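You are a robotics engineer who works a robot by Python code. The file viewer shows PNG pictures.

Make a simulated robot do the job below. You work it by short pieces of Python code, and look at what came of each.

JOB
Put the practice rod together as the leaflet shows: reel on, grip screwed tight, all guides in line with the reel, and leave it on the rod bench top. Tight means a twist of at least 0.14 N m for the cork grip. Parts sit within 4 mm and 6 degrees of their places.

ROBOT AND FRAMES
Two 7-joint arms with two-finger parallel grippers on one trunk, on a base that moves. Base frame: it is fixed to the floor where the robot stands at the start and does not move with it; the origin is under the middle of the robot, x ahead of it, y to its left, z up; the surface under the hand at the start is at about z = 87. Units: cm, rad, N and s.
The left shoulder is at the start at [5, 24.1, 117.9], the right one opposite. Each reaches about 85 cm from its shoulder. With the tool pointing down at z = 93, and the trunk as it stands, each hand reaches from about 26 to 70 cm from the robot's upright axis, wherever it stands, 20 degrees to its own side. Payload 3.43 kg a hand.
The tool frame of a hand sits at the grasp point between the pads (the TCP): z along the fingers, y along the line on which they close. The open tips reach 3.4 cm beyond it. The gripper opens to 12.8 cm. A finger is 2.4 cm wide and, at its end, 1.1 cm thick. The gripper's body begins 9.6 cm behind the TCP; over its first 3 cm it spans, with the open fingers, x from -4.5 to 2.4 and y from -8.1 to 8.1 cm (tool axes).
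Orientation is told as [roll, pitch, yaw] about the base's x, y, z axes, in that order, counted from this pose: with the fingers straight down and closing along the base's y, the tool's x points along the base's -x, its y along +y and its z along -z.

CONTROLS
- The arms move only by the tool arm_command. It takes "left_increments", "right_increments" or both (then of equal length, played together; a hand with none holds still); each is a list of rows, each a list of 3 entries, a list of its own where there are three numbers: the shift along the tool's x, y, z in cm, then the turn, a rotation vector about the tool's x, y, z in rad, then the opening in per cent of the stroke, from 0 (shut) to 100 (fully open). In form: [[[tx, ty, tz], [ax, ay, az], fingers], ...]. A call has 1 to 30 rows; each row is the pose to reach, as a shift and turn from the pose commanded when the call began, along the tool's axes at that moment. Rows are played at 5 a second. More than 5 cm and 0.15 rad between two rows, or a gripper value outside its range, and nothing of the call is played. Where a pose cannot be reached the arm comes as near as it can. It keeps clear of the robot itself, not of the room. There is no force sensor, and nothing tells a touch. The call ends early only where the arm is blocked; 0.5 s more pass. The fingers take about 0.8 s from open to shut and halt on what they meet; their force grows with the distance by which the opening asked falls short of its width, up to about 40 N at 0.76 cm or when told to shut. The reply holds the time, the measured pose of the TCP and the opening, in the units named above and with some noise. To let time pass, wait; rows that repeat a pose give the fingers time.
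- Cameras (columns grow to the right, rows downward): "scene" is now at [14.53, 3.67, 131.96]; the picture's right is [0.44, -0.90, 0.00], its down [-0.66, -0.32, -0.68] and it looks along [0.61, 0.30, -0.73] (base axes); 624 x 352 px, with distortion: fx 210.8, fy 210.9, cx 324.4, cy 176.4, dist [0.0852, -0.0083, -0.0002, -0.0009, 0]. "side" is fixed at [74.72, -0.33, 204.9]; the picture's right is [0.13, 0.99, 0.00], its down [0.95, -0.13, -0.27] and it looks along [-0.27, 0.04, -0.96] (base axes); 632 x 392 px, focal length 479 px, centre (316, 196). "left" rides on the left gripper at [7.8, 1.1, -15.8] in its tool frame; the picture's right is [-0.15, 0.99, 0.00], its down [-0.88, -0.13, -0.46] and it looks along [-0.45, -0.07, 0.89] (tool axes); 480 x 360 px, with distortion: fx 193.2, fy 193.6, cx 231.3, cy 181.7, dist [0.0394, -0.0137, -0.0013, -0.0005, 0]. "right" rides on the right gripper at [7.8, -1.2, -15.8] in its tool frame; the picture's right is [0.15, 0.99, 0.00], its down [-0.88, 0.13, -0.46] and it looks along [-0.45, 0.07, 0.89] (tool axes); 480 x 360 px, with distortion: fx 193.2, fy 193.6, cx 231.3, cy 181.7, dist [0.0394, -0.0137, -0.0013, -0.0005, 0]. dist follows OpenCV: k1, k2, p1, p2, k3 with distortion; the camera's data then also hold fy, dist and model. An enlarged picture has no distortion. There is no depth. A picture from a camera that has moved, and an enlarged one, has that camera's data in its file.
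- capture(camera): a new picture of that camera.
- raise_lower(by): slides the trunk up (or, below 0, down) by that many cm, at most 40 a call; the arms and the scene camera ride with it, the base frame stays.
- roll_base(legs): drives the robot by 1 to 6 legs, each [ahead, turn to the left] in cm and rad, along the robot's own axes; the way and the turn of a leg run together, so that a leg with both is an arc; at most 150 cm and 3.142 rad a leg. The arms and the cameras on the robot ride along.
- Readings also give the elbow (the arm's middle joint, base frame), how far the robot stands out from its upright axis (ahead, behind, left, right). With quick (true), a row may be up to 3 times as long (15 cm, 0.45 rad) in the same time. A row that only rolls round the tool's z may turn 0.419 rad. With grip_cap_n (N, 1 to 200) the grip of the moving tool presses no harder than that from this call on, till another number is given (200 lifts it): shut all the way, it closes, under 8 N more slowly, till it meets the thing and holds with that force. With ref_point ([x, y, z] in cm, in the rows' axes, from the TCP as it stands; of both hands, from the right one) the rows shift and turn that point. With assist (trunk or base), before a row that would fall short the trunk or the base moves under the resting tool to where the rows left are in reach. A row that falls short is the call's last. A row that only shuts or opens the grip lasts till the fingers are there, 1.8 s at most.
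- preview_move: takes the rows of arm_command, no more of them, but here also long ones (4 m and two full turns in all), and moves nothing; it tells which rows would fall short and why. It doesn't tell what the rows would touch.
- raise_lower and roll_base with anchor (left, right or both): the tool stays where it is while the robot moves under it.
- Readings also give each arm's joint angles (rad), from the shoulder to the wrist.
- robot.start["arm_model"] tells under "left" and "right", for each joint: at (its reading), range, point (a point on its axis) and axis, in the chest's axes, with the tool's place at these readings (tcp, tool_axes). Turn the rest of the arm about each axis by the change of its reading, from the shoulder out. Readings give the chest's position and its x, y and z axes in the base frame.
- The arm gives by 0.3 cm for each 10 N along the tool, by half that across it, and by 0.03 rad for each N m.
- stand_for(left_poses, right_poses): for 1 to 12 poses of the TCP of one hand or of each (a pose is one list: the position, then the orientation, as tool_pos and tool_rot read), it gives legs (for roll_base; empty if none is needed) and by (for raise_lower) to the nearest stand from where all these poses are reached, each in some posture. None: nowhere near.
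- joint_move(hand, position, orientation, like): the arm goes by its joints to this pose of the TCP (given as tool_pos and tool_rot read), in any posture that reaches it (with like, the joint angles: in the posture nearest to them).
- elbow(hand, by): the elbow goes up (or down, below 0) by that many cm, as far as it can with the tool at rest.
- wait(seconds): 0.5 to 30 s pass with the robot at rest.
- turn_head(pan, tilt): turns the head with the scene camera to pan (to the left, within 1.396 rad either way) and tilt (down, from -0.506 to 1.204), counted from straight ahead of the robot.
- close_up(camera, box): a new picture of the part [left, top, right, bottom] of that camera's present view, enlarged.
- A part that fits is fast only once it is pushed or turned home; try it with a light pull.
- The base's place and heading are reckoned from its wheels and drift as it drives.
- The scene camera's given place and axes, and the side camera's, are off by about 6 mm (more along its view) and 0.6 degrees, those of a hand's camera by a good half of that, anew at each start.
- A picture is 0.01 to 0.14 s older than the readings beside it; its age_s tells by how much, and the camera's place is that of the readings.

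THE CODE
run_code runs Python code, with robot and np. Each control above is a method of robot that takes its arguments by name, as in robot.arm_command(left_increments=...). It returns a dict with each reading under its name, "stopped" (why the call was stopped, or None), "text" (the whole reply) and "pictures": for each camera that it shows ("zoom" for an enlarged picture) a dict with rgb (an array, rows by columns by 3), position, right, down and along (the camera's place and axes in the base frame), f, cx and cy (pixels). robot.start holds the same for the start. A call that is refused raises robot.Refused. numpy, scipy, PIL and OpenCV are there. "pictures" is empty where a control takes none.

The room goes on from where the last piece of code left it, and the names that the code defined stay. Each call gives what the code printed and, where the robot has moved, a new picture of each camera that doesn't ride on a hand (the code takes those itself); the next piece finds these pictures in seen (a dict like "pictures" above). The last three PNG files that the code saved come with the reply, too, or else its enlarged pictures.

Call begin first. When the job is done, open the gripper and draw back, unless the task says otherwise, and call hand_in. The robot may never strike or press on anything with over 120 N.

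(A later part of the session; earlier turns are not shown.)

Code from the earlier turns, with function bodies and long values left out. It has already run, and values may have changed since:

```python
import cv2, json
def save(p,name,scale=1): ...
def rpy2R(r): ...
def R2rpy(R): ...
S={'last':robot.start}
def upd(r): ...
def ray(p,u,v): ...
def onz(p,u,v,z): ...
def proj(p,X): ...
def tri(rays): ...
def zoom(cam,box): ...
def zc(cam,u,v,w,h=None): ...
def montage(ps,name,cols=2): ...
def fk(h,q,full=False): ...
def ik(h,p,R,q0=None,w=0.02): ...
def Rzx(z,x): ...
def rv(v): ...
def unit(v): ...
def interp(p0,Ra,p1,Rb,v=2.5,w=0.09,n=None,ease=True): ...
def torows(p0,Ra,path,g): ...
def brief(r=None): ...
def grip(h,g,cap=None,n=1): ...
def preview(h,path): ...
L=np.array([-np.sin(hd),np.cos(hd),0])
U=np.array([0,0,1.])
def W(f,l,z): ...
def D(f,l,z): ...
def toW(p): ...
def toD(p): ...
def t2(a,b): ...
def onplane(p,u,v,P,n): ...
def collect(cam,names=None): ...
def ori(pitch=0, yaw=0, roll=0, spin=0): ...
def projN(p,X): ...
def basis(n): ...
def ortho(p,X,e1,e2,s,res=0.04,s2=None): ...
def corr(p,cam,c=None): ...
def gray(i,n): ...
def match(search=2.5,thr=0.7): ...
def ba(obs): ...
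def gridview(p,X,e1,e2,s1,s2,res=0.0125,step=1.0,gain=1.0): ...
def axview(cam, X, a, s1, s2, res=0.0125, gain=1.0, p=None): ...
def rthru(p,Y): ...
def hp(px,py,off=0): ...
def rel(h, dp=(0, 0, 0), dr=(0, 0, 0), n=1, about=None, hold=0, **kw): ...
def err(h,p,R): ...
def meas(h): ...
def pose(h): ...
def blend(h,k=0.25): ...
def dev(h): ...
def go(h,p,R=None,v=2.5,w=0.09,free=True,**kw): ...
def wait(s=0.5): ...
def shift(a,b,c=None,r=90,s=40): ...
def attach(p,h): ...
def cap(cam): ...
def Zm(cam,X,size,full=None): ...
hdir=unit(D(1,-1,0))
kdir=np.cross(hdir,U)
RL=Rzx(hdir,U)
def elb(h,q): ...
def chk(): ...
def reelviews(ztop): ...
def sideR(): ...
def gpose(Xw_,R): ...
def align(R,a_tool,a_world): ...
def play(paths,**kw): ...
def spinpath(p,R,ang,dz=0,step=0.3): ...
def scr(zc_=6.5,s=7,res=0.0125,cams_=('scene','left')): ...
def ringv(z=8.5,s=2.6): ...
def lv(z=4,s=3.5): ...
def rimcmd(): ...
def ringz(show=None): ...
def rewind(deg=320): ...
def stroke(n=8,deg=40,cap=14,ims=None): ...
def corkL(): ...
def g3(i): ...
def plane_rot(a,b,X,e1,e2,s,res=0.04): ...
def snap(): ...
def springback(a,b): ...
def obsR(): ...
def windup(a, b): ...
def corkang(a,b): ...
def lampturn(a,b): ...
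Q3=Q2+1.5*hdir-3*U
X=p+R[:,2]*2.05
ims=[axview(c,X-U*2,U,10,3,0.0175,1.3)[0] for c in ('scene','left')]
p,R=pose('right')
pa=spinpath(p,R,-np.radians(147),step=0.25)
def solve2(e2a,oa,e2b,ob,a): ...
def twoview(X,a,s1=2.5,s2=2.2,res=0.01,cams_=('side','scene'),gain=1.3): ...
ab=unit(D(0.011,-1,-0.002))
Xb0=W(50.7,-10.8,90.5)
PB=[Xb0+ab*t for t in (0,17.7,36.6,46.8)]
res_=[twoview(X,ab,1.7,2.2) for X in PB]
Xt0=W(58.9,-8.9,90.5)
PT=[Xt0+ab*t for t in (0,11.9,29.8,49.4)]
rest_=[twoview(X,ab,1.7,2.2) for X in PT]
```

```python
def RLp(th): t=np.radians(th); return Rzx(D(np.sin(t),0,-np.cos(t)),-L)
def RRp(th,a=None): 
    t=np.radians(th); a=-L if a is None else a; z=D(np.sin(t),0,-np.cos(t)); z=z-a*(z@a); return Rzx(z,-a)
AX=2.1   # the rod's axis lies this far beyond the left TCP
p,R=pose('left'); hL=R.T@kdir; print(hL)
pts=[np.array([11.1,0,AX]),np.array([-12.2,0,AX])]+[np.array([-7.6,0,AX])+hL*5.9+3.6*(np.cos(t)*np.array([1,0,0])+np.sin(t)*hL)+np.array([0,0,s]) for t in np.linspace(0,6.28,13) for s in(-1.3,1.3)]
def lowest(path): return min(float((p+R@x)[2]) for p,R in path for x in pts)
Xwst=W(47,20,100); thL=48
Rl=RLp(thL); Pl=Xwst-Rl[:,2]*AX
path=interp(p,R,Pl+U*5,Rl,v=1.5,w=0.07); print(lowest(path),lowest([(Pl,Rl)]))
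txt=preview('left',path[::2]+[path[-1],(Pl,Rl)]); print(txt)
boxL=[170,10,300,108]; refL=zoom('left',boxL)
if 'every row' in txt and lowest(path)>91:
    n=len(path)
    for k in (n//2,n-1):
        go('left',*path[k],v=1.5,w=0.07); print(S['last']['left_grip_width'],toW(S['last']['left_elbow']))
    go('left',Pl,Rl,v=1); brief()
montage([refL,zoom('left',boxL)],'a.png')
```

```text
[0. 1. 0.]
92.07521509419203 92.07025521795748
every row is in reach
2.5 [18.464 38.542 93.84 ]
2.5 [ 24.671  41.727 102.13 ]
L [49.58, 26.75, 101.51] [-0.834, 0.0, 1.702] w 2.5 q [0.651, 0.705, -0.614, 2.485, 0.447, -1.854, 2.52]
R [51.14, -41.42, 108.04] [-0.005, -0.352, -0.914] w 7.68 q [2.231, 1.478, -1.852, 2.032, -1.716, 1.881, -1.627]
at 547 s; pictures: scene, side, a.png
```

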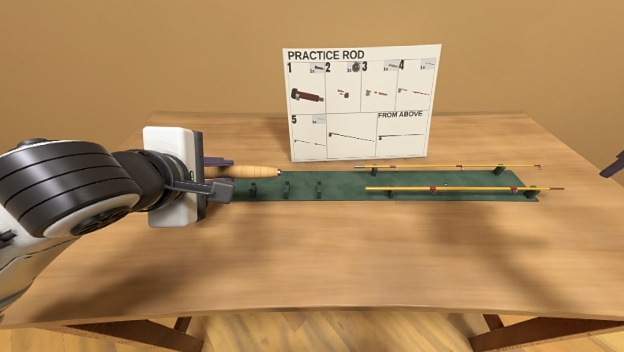

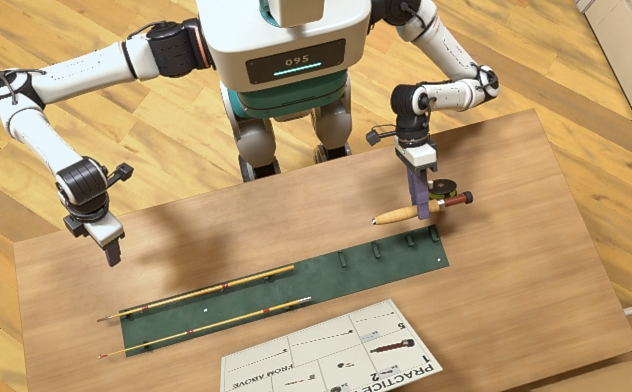

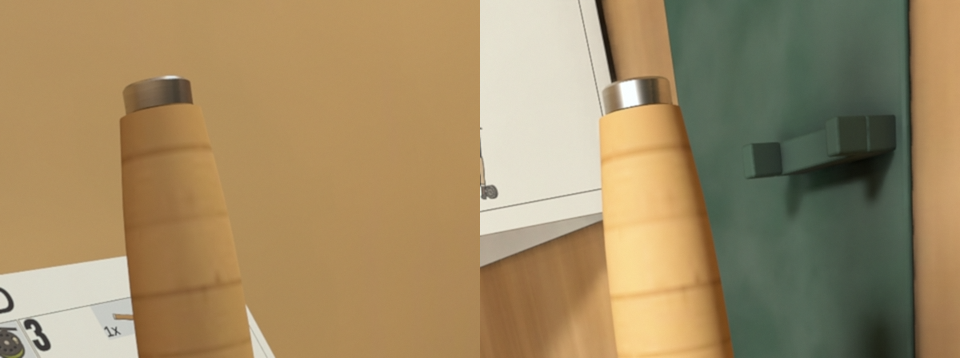

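```python
Xwst=W(49.5,20,100); Pl=Xwst-Rl[:,2]*AX; go('left',Pl,Rl,v=1)
Xb0=W(50.76,-10.87,90.365); Xgb=Xb0+ab*10
Rb=RRp(40,ab); Pb=Xgb-Rb[:,2]*2.15
grip('right',22)
path=interp(*pose('right'),Pb-Rb[:,2]*5+U*3,Rb,v=3,w=0.14); txt=preview('right',path+[(Pb,Rb)]); print(txt)
assert 'every row' in txt
go('right',Pb-Rb[:,2]*5+U*3,Rb,v=2); print(toW(S['last']['right_elbow']))
for d in (5,4,3): go('right',Pb-Rb[:,2]*d,Rb,v=1); print(dev('right'))
brief()
ims,es=twoview(Xgb-ab*2,ab,8,2.5,0.0125,('right','side','scene')); montage(ims,'a.png',1); print([toD(e) for e in es])
```

```text
every row is in reach
[ 22.238 -49.234 123.28 ]
(array([-0.014, -0.036, -0.144]), array([ 0.   , -0.038, -0.095]))
(array([-0.029, -0.06 ,  0.1  ]), array([-0.128, -0.082, -0.181]))
(array([ 0.08 ,  0.051, -0.045]), array([-0.129, -0.039, -0.052]))
L [52.08, 27.04, 101.45] [-0.841, 0.003, 1.703] w 2.5 q [0.686, 0.695, -0.625, 2.403, 0.45, -1.799, 2.492]
R [57.17, -13.41, 94.23] [0.699, -0.001, -1.428] w 2.87 q [1.792, 0.958, -2.042, 2.314, -2.414, 1.19, 0.017]
[array([-0.725, -0.007, -0.689]), array([-0.991, -0.011,  0.136]), array([-0.762, -0.007, -0.647])]
at 556 s; pictures: scene, side, a.png
```

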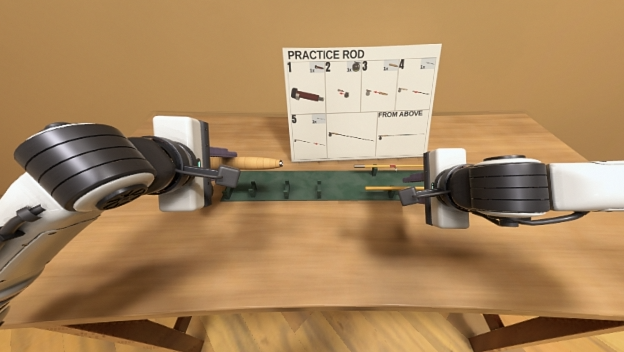

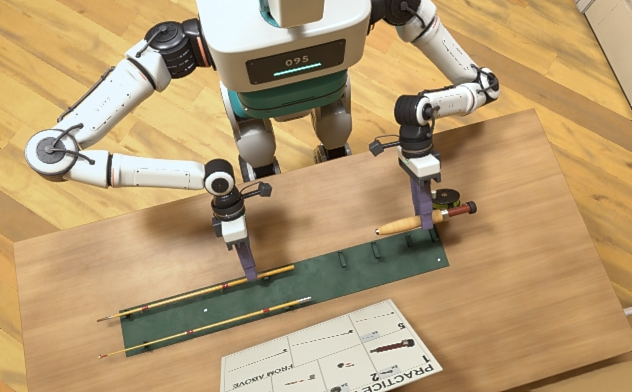

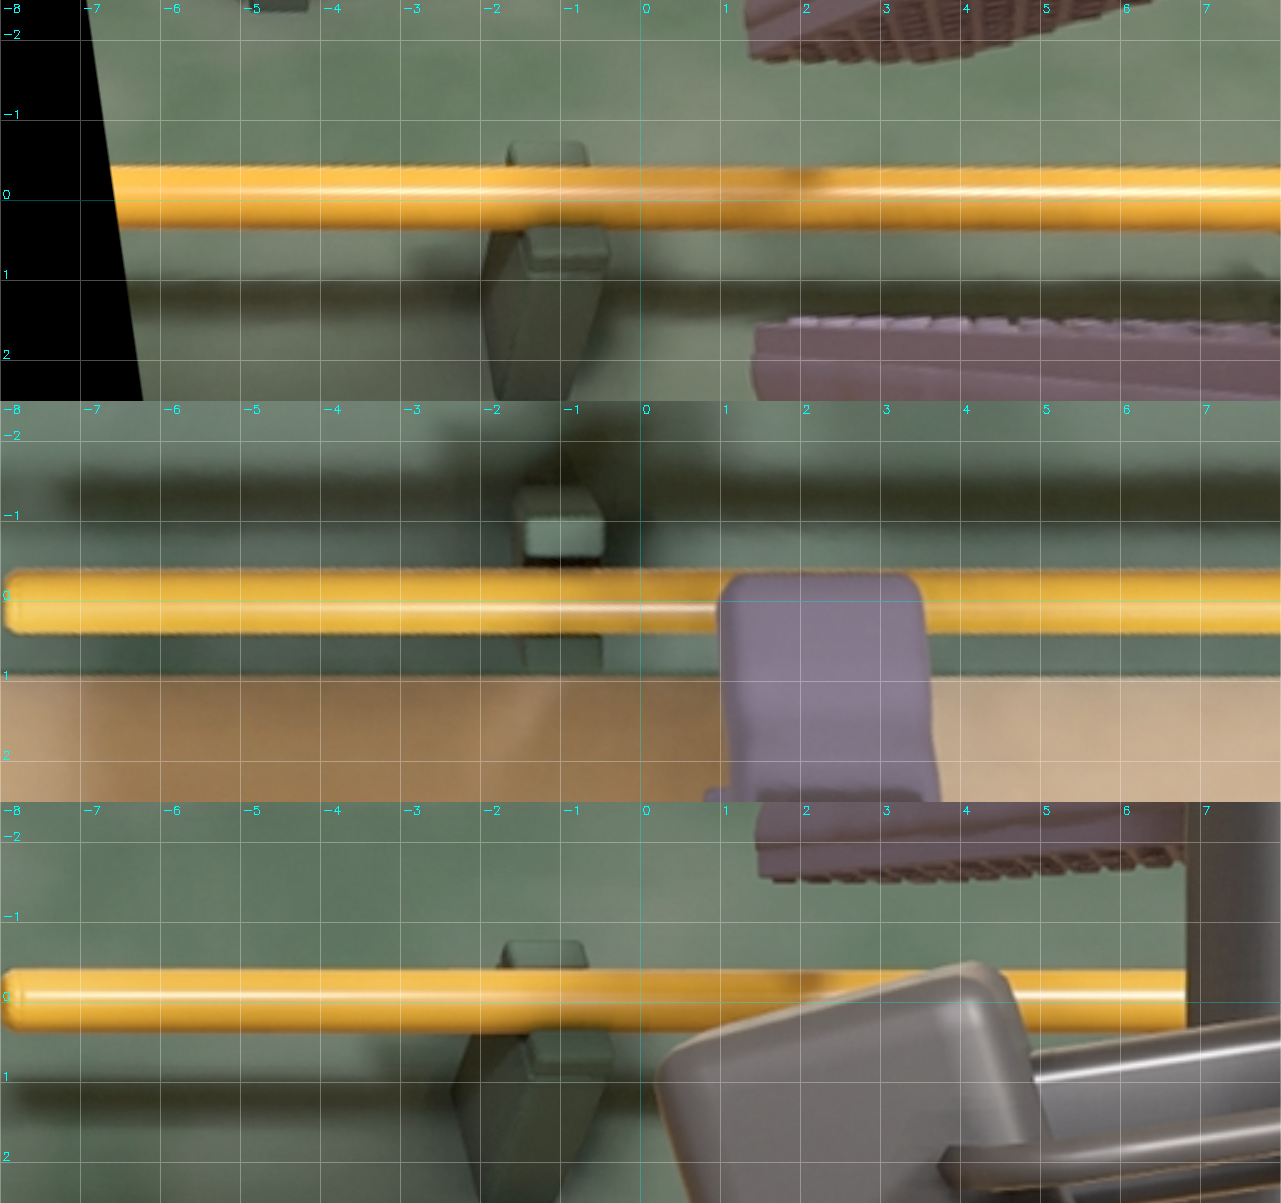

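```python
go('right',Pb,Rb,v=0.6,free=False); print(dev('right'))
print(grip('right',0,cap=5),grip('right',0,cap=200)); wait(0.5); print(dev('right'))
rel('right',U*1.2,n=4,hold=1); print(S['last']['right_grip_width'])
rel('right',U*2.8,n=4,hold=2); print(S['last']['right_grip_width'])
PB=[Xb0+U*4+ab*t for t in (0,17.7,36.6,46.8)]
res_=[twoview(X,ab,1.7,2.2) for X in PB]
montage([r[0][0] for r in res_]+[r[0][1] for r in res_],'a.png',4); print([toD(e) for e in res_[1][1]])
```

```text
(array([0.008, 0.07 , 0.098]), array([-0.113, -0.109, -0.069]))
0.72 0.72
(array([0.049, 0.075, 0.098]), array([-0.057, -0.052,  0.217]))
0.72
0.73
[array([-0.99 , -0.011,  0.141]), array([-0.728, -0.007, -0.685])]
at 563 s; pictures: scene, side, a.png
```

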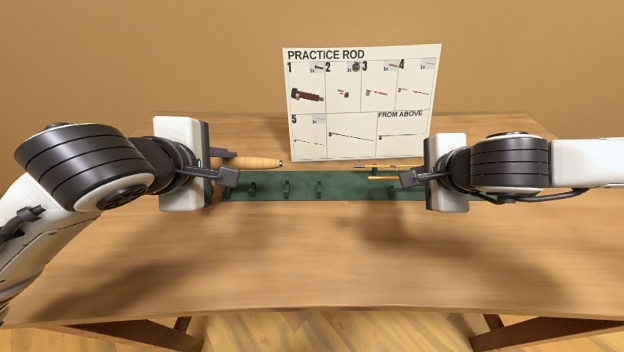

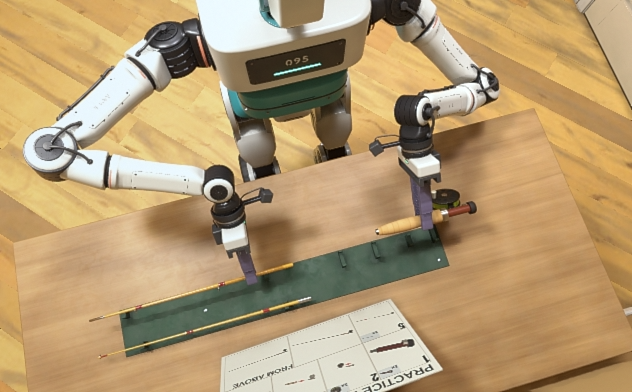

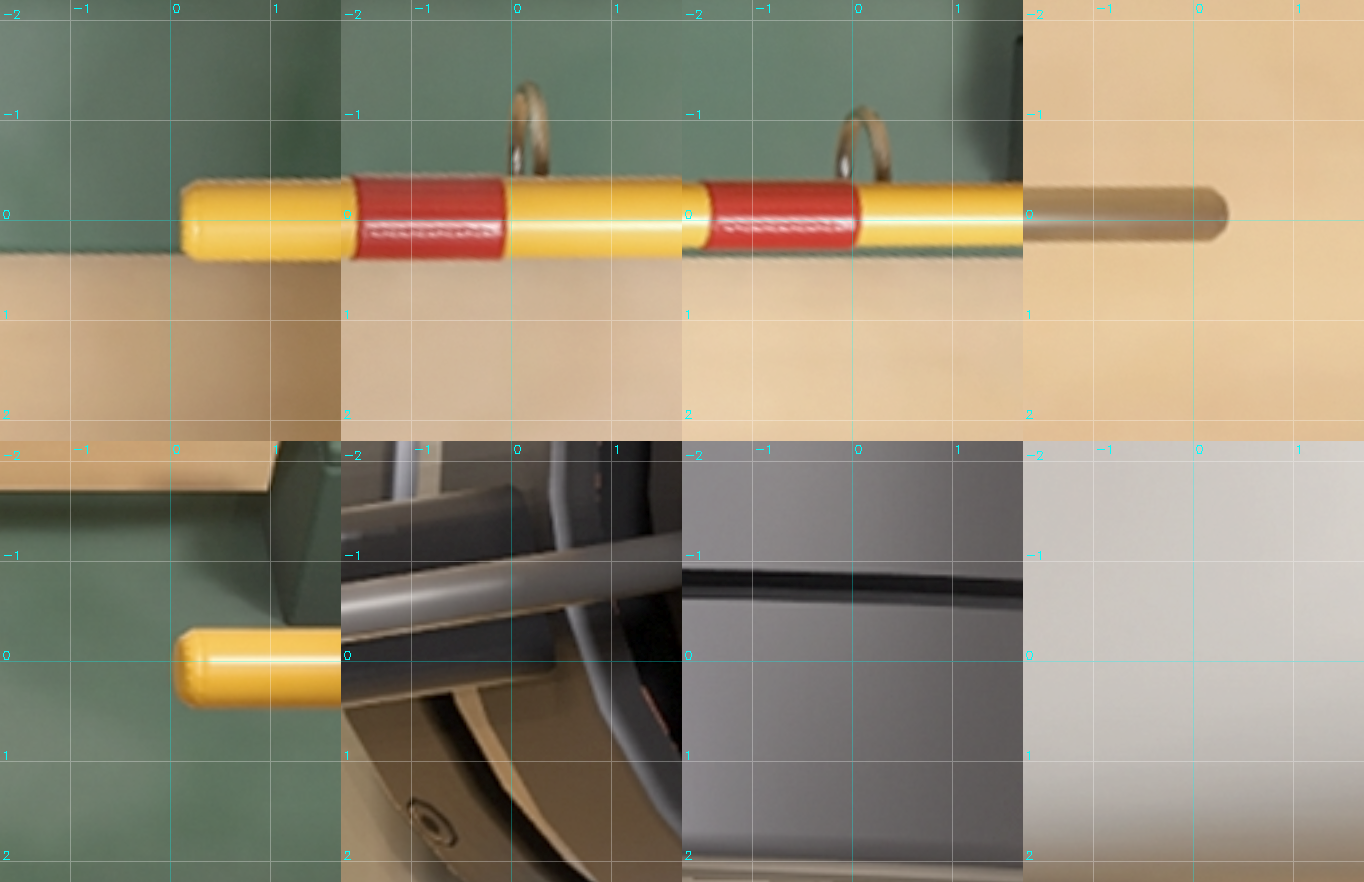

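```python
def pitch_of(v): v=toD(v); return np.degrees(np.arctan2(v[0],-v[2]))
def rposeB(end,th,a=None):
    a=-L if a is None else a; R=RRp(th,a); return end+a*10-R[:,2]*2.15,R
Xtip=Xwst-L*11.1
go('right',*rposeB(Xtip-L*10,19),v=1.5,w=0.06); wait(0.5)
E0=Xtip-L*10
print('sight',pitch_of(E0-cap('side')['position']))
ims=[axview('side',E0-L*t,-L,1.5,1.6,0.006,1.3)[0] for t in (17.8,36.7)]
montage(ims,'a.png',2)
ims,es=twoview(Xtip,-L,5,2.0,0.01,('left','side','scene')); montage(ims,'b.png',1); print([toD(e) for e in es])
im,e=axview('side',Xwst+L*7.6,-L,6,9,0.015,1.6); save({'rgb':im[450:]},'c.png'); print(toD(e))
```

```text
sight -9.21535325518269
[array([-0.626,  0.   , -0.78 ]), array([-0.987, -0.   ,  0.16 ]), array([-0.679, -0.   , -0.734])]
[-0.987 -0.     0.16 ]
at 565 s; pictures: scene, side, a.png, b.png, c.png
```

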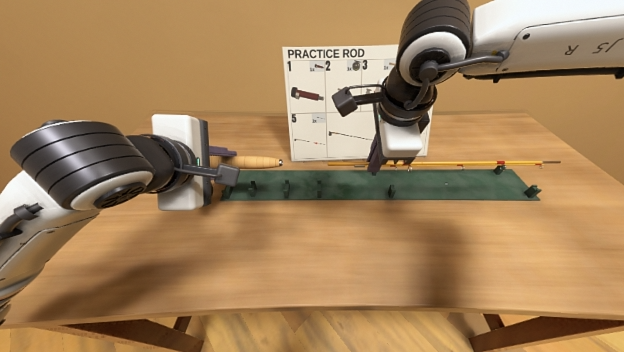

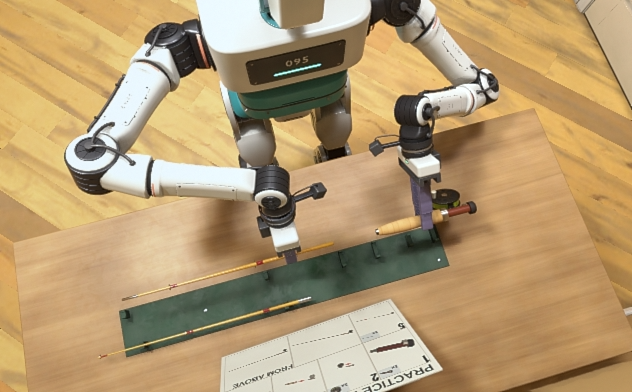

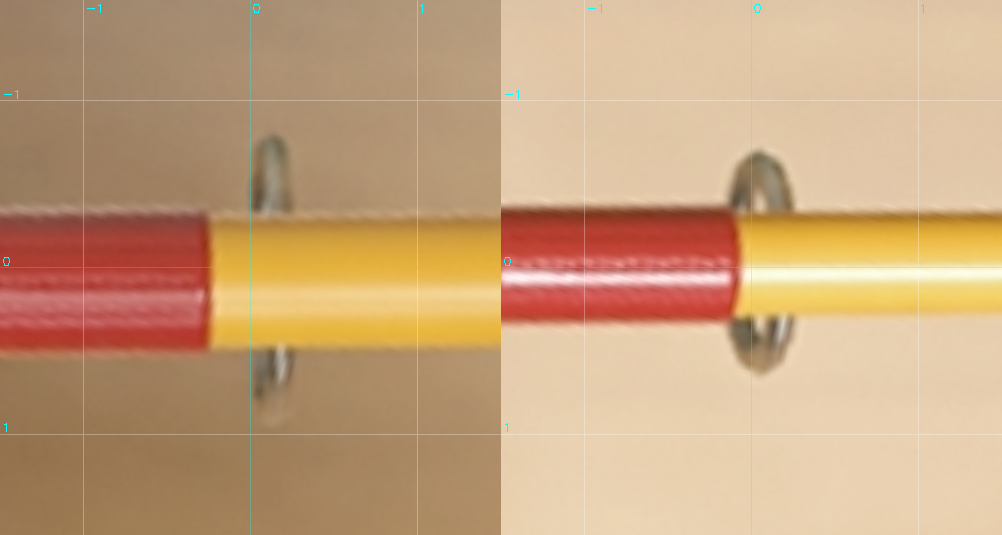

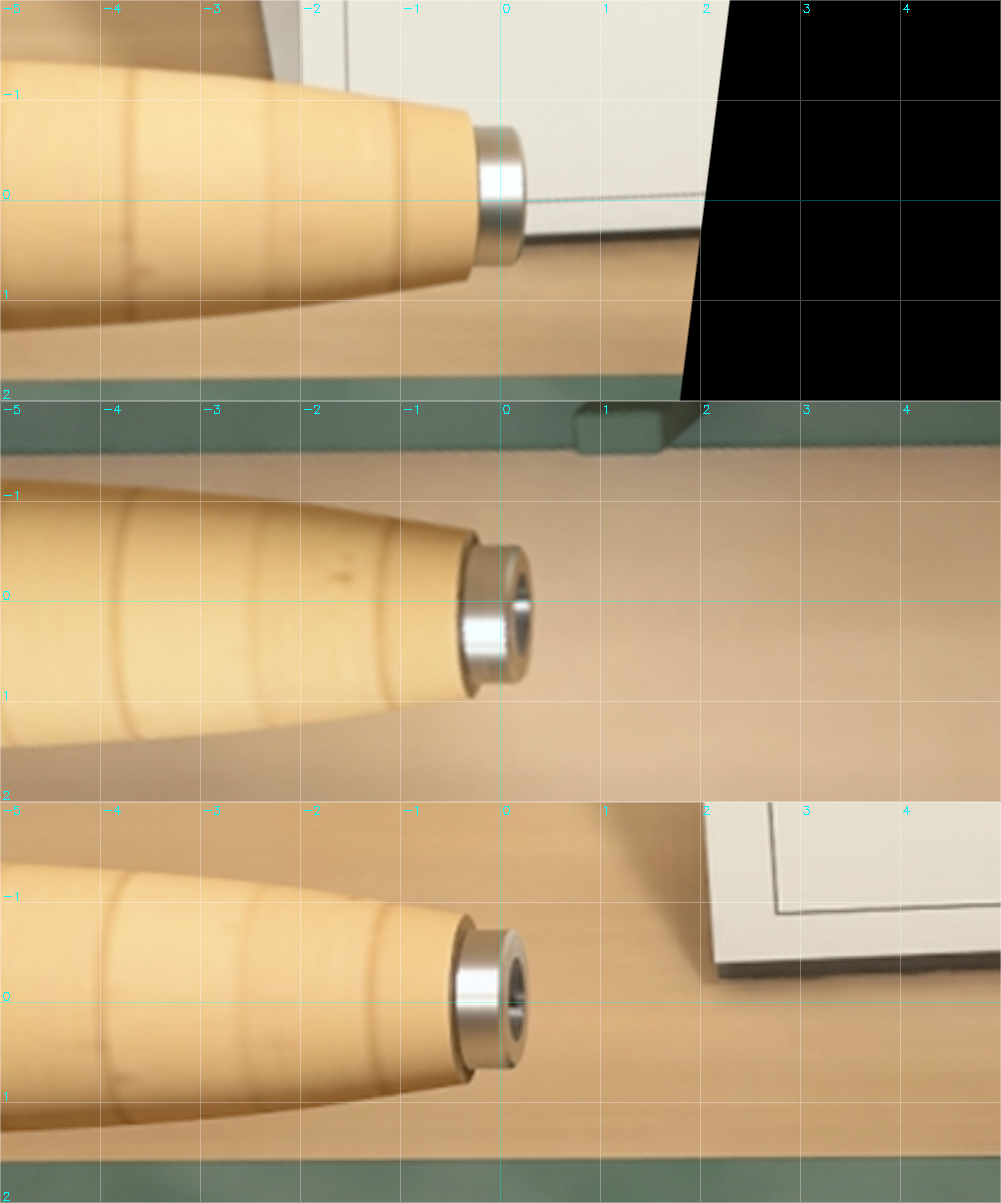

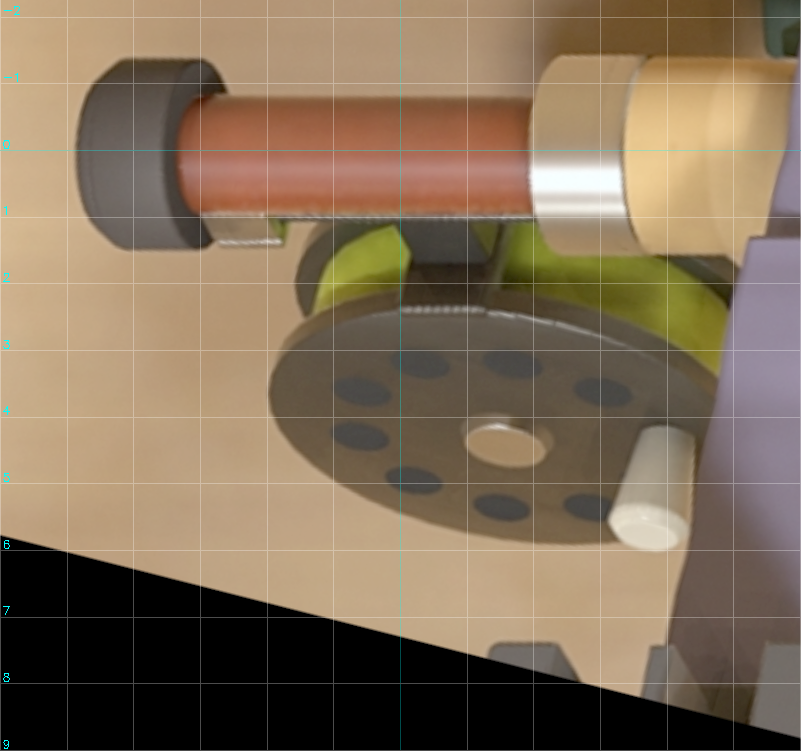

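```python
Xs_=Xtip-L*0.15+solve2(es[1],0.13,es[2],-0.02,L); print(toW(Xs_))
go('right',*rposeB(Xs_-L*4,-14.2),v=1.5,w=0.06)
go('right',*rposeB(Xs_-L*1.0,-14.2),v=0.8,w=0.06); wait(0.5); brief()
ims,es=twoview(Xs_,-L,5,1.3,0.008,('left','right','side','scene')); montage(ims,'a.png',1); print([toD(e) for e in es])
res_=[twoview(Xs_-L*t,-L,1.7,2.2) for t in (-17,18.8,37.7,47.8)]
montage([r[0][0] for r in res_]+[r[0][1] for r in res_],'b.png',4)
```

```text
[ 49.389   8.75  100.13 ]
L [52.08, 27.03, 101.46] [-0.841, 0.003, 1.703] w 2.5 q [0.693, 0.691, -0.621, 2.403, 0.457, -1.806, 2.492]
R [56.83, 5.26, 102.22] [-0.244, 0.004, -1.438] w 0.73 q [1.799, 0.077, -1.735, 0.99, -1.108, 1.724, -0.661]
[array([-0.625, -0.   , -0.781]), array([-0.985,  0.   ,  0.173]), array([-0.987,  0.   ,  0.161]), array([-0.678, -0.   , -0.735])]
at 570 s; pictures: scene, side, a.png, b.png
```

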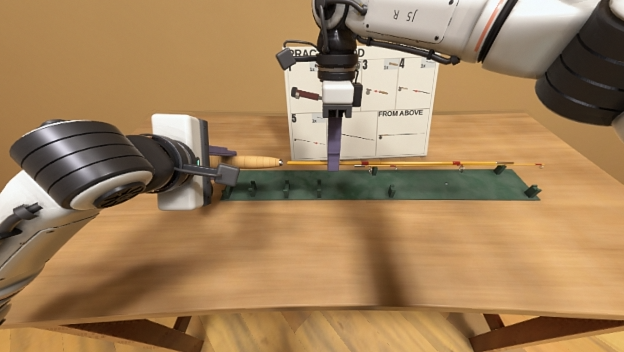

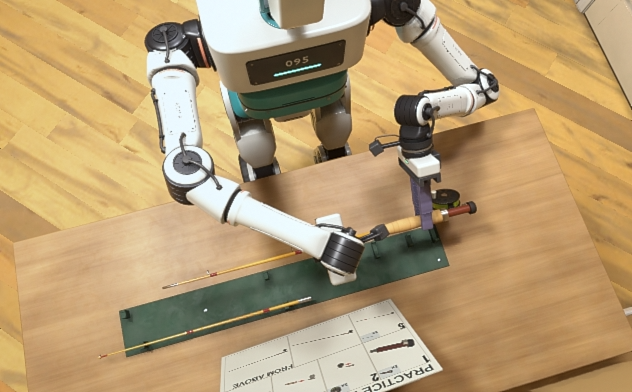

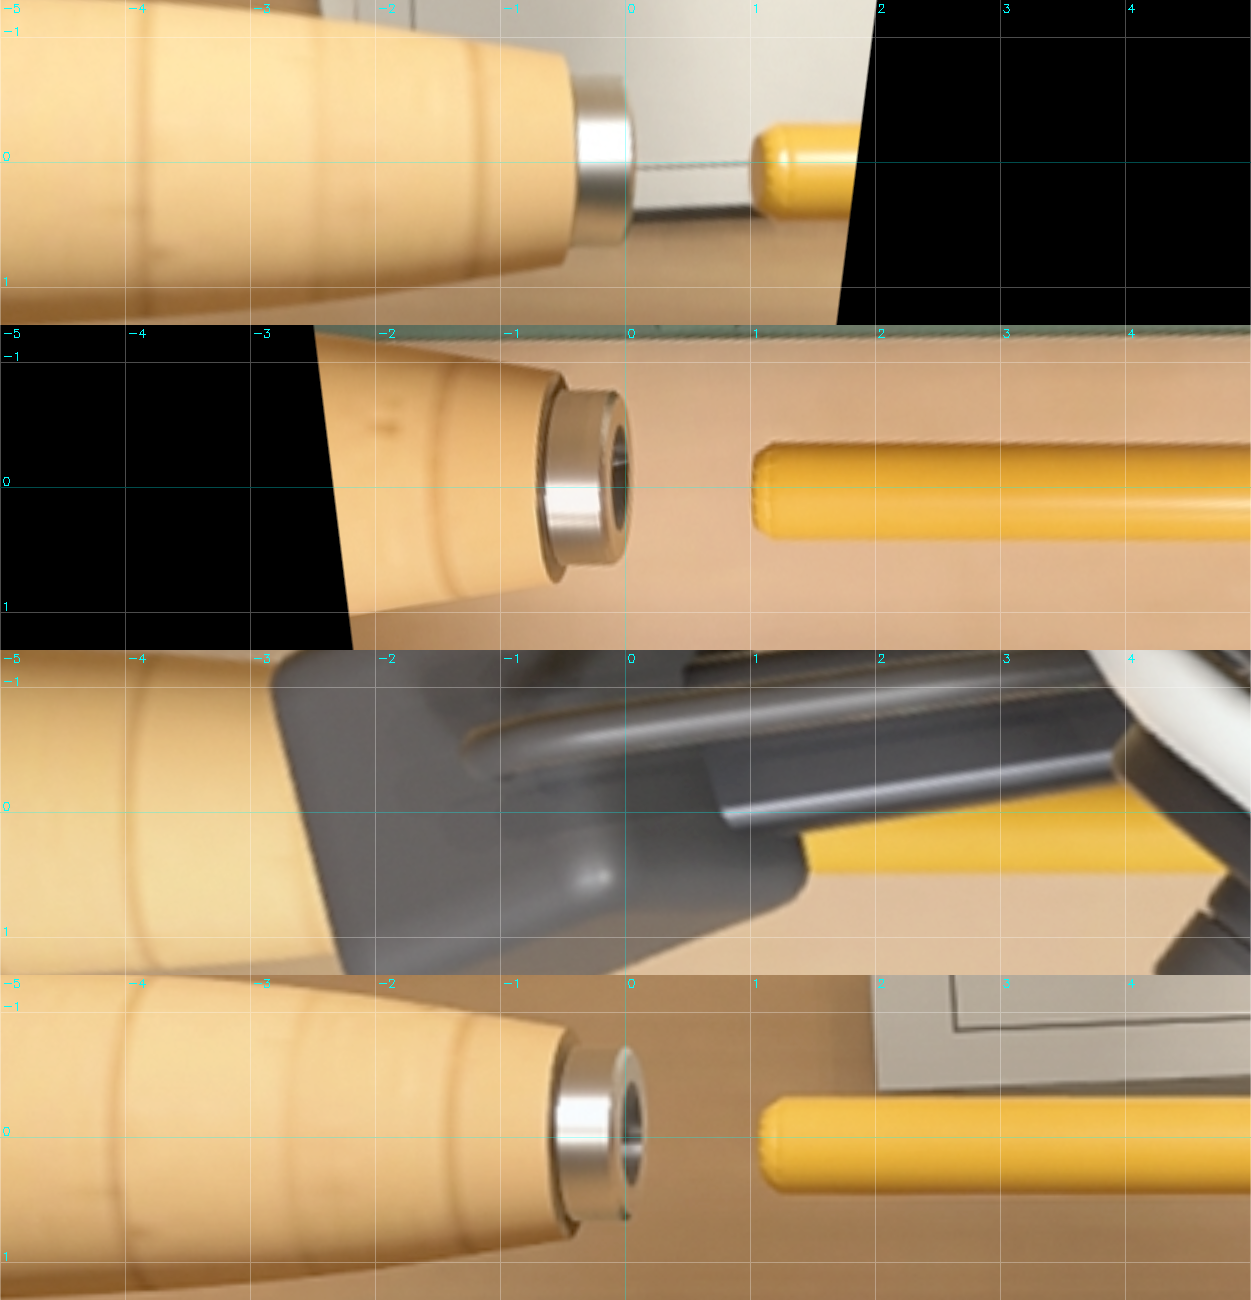

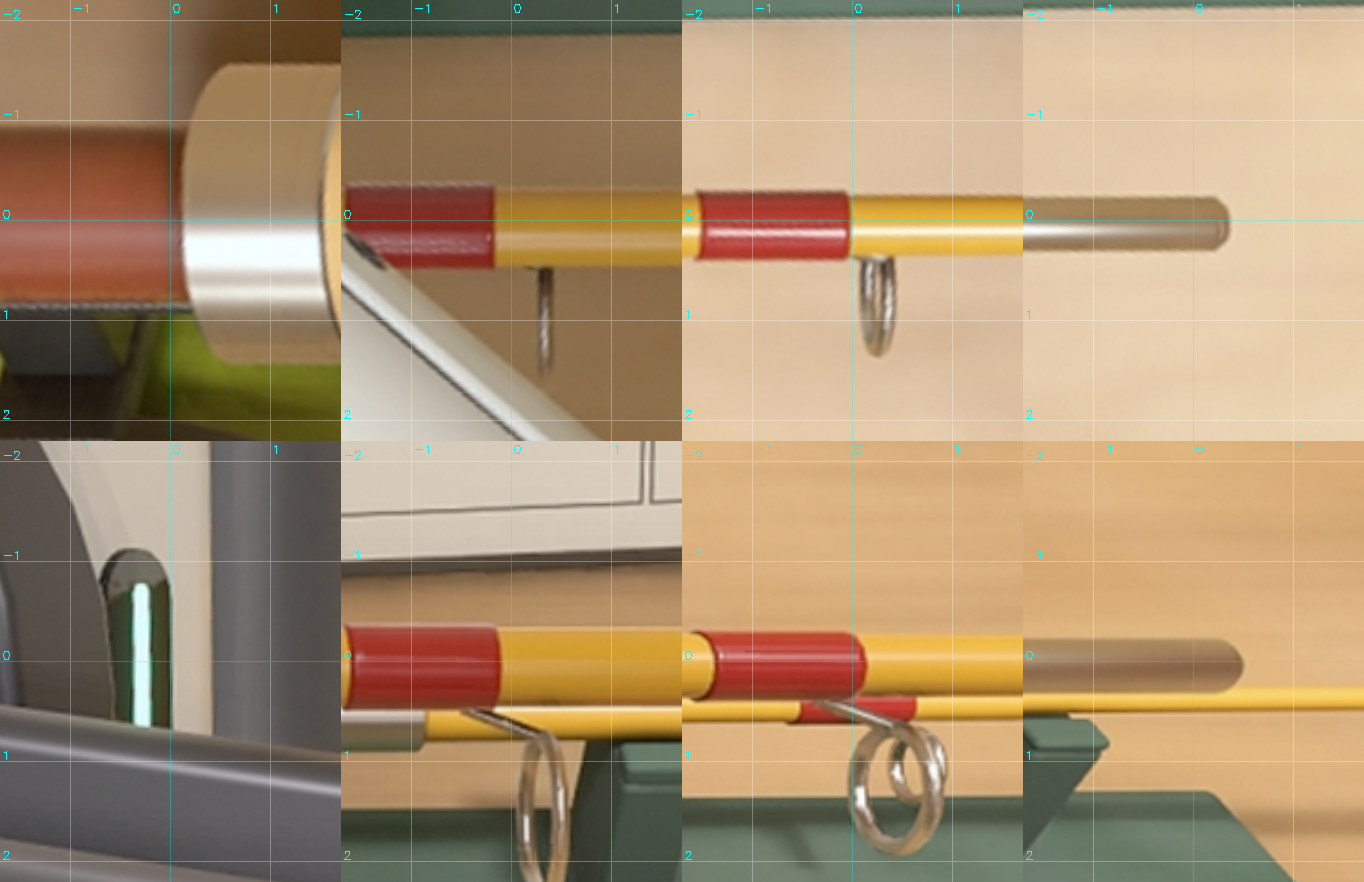

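```python
rel('right',D(0.116,0.8,0.016),n=4,hold=2)
def joint4(s=2.5):
    ims,es=twoview(Xs_,-L,s,1.1,0.006,('left','right','scene')); return ims
montage(joint4(),'a.png',1); print(dev('right'))
```

```text
(array([-0.05 , -0.036, -0.046]), array([ 0.201, -0.165, -0.009]))
at 571 s; pictures: scene, side, a.png
```

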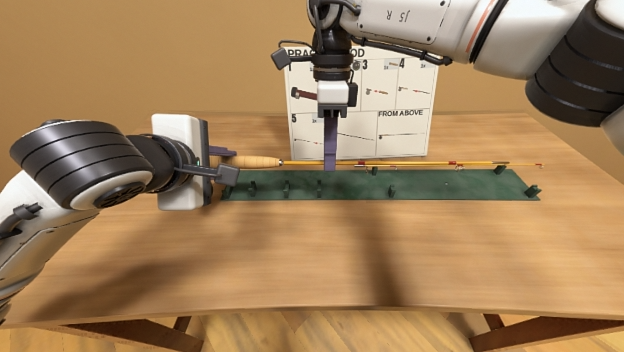

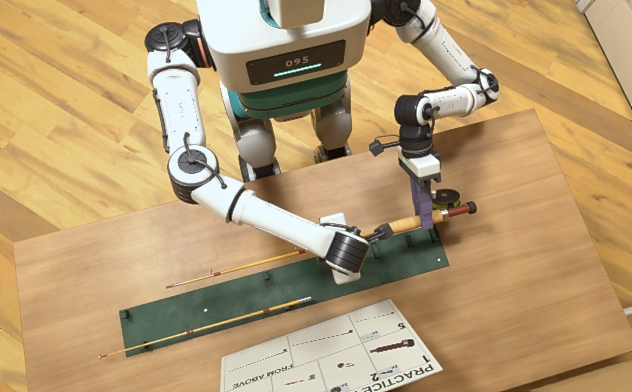

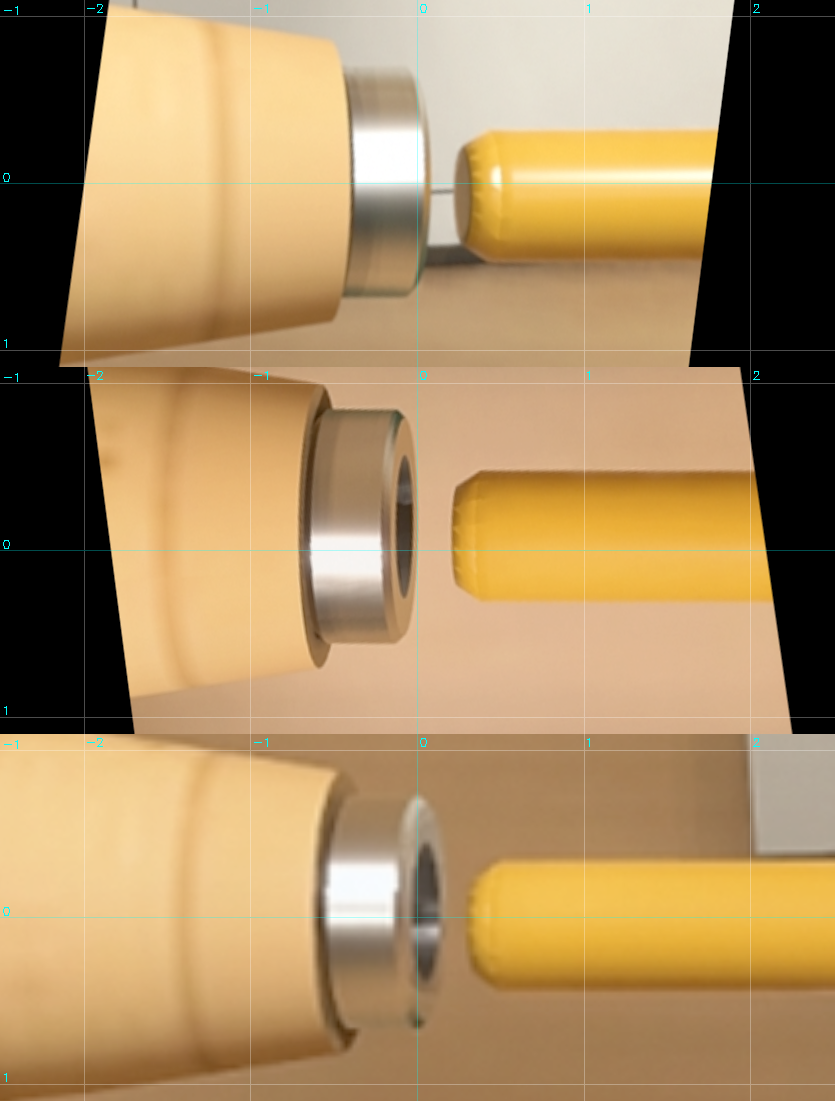

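```python
rel('right',D(0.067,0.05,0.05),n=2,hold=2)
montage(joint4(),'a.png',1); print(dev('right'))
```

```text
(array([ 0.009, -0.053,  0.034]), array([ 0.201, -0.165, -0.009]))
at 572 s; pictures: scene, side, a.png
```

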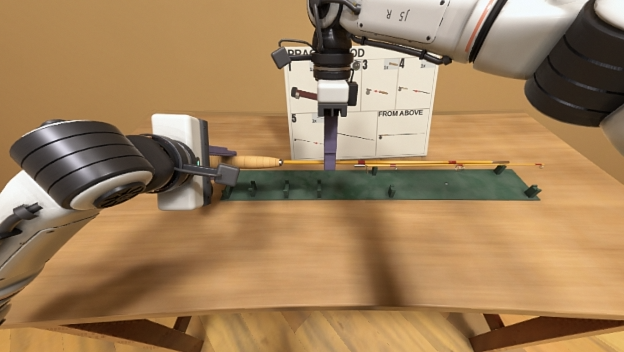

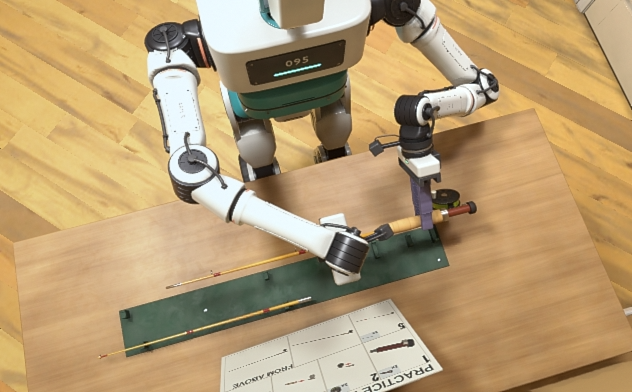

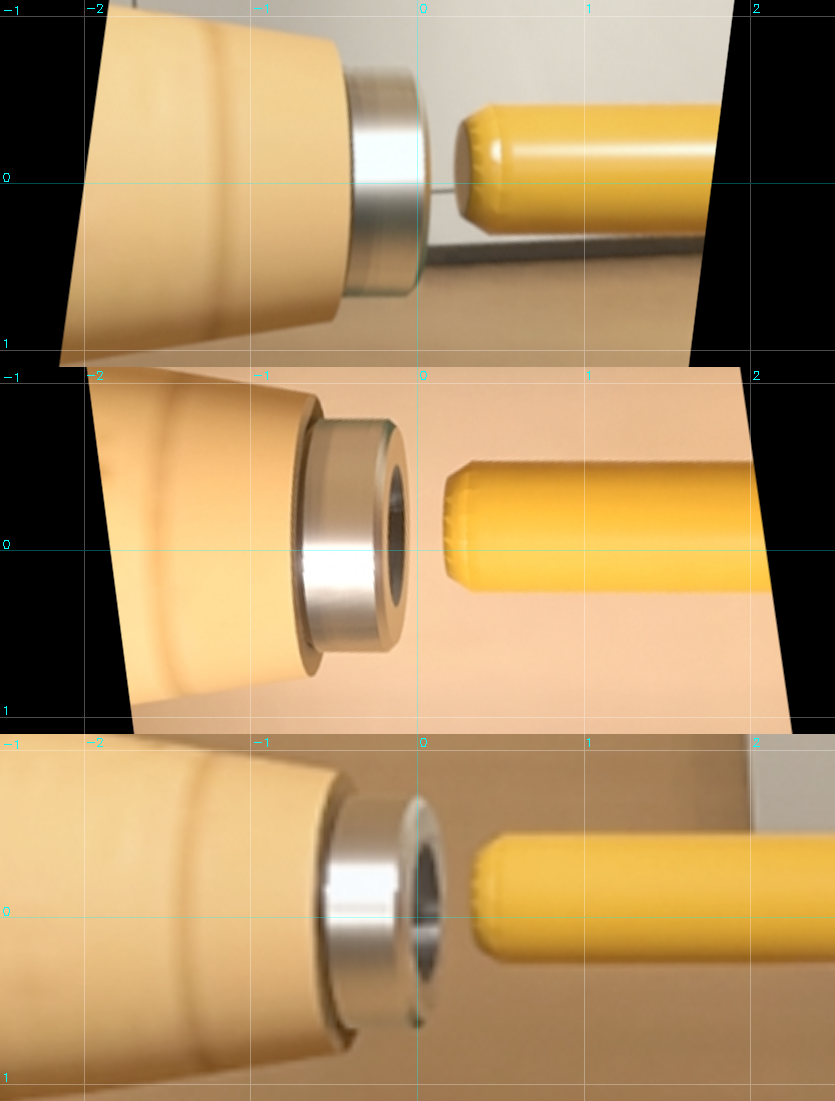

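```python
def collar(show=None):
    # distance from the right TCP to the cork's front edge, along the rod
    p,R=pose('right'); X0=p+R[:,2]*2.15; a=-R[:,0]
    X=X0+R[:,0]*((Xs_-X0)@R[:,0]); z=Zm('right',X,6.5); e2=unit(np.cross(unit(X-z['position']),a))
    im=ortho(z,X,a,e2,2.0,0.005,0.7).astype(np.float32); rows=np.r_[im[20:40],im[-40:-20]].mean(0)
    if show is not None: show.append(gridview(z,X,a,e2,2.0,1.1,0.008,gain=1.3))
    return z,X,a,e2
ims=[]; collar(ims)
Pin0=pose('right')[0]
for d,lat in ((0.45,1),(0.35,0),(0.6,0)):
    rel('right',D(-0.033*lat,d,-0.025*lat),n=4,hold=2); collar(ims); print(round((pose('right')[0]-Pin0)@L,2),dev('right'),dev('left'))
montage(ims,'a.png',2)
```

```text
0.45 (array([ 0.053, -0.04 , -0.121]), array([ 0.201, -0.165, -0.009])) (array([ 0.037, -0.041,  0.029]), array([-0.014, -0.139,  0.08 ]))
0.8 (array([-0.044, -0.135, -0.021]), array([-0.029,  0.064, -0.066])) (array([ 0.034, -0.06 ,  0.039]), array([-0.014, -0.139, -0.034]))
1.4 (array([-0.004,  0.016, -0.061]), array([-0.029,  0.064, -0.066])) (array([ 0.032, -0.08 ,  0.059]), array([-0.129, -0.139, -0.034]))
at 576 s; pictures: scene, side, a.png
```

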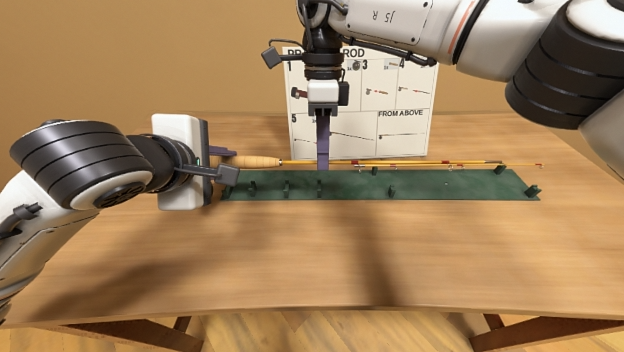

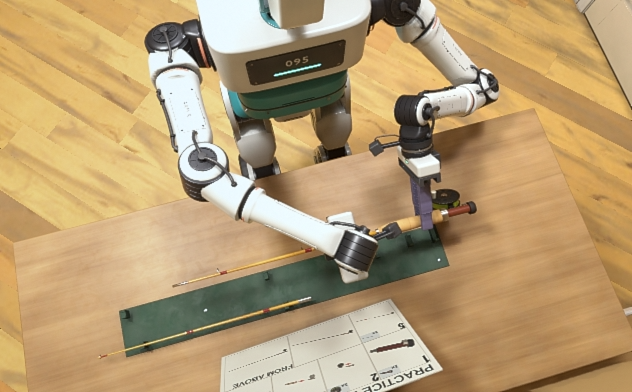

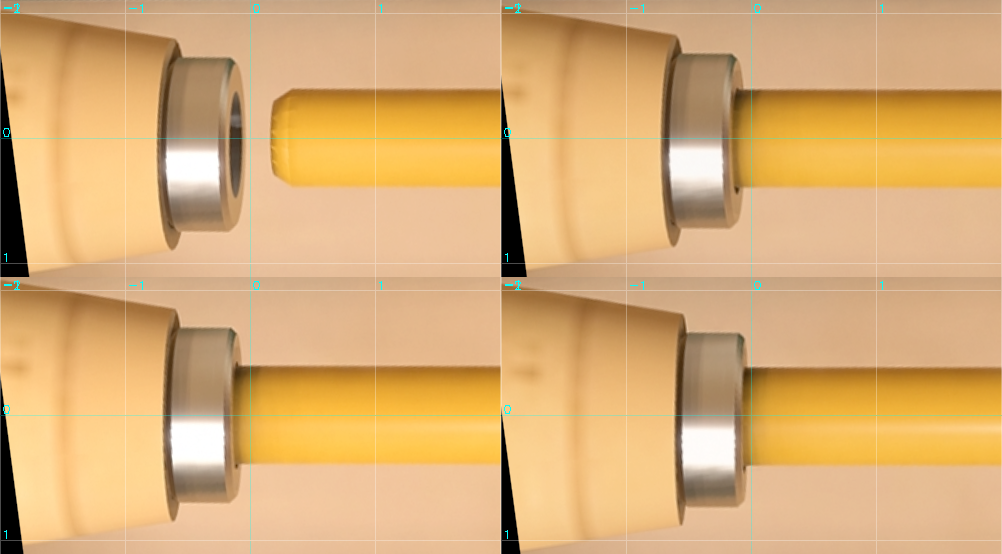

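```python
def lag4(show=None):
    z,X,a,e2=collar(show)
    im=ortho(z,X,a,e2,2.0,0.005,0.3).astype(np.float32).mean(0); g=cv2.GaussianBlur(im[None],(0,0),2.0)[0]
    x=(np.arange(len(g))-(len(g)-1)/2)*0.005; sat=(g[:,0]-g[:,2])/(g.sum(1)+1); d=-np.gradient(sat); m=(x>-1.8)&(x<-0.3)
    return round(float(x[np.argmax(np.where(m,d,-1))]),3)
ims=[]; l0_=lag4(ims); print(l0_)
for k in range(8):
    rel('right',L*0.35,n=3,hold=2); l_=lag4(ims); dep=(pose('right')[0]-Pin0)@L-0.27
    print('cmd depth',round(dep,2),'lag',round(l0_-l_,3),dev('right'),dev('left'))
    if l0_-l_>0.22: break
montage(ims[-4:],'a.png',2)
Eb=pose('right')[0]+pose('right')[1][:,2]*2.15+L*10
res_=[twoview(Eb-L*t,-L,1.7,2.6) for t in (17.9,36.8,46.8)]
montage([r[0][0] for r in res_]+[r[0][1] for r in res_],'b.png',3)
```

```text
-0.57
cmd depth 1.48 lag 0.03 (array([-0.022,  0.062, -0.071]), array([-0.029,  0.064, -0.066])) (array([ 0.036, -0.051,  0.029]), array([-0.014, -0.139, -0.034]))
cmd depth 1.83 lag -0.045 (array([-0.026,  0.056, -0.081]), array([-0.029,  0.064, -0.066])) (array([ 0.023, -0.069,  0.039]), array([-0.014, -0.139, -0.034]))
cmd depth 2.18 lag 0.04 (array([-0.056, -0.068,  0.019]), array([-0.029,  0.064, -0.066])) (array([ 0.036, -0.051,  0.039]), array([-0.014, -0.139, -0.034]))
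cmd depth 2.53 lag -0.06 (array([-0.027, -0.049, -0.011]), array([-0.029,  0.064, -0.181])) (array([ 0.024, -0.059,  0.039]), array([-0.015, -0.139, -0.149]))
cmd depth 2.88 lag -0.045 (array([ 0.045,  0.066, -0.091]), array([-0.029,  0.064, -0.066])) (array([ 0.046, -0.052,  0.039]), array([-0.014, -0.139,  0.08 ]))
cmd depth 3.23 lag 0.205 (array([ 0.036, -0.202, -0.121]), array([-0.143,  0.064, -0.066])) (array([-0.074,  0.186,  0.079]), array([-0.014, -0.139,  0.08 ]))
cmd depth 3.58 lag 0.54 (array([ 0.025, -0.258, -0.061]), array([-0.372,  0.007, -0.009])) (array([0.026, 0.102, 0.119]), array([ 0.158, -0.196,  0.137]))
at 583 s; pictures: scene, side, a.png, b.png
```

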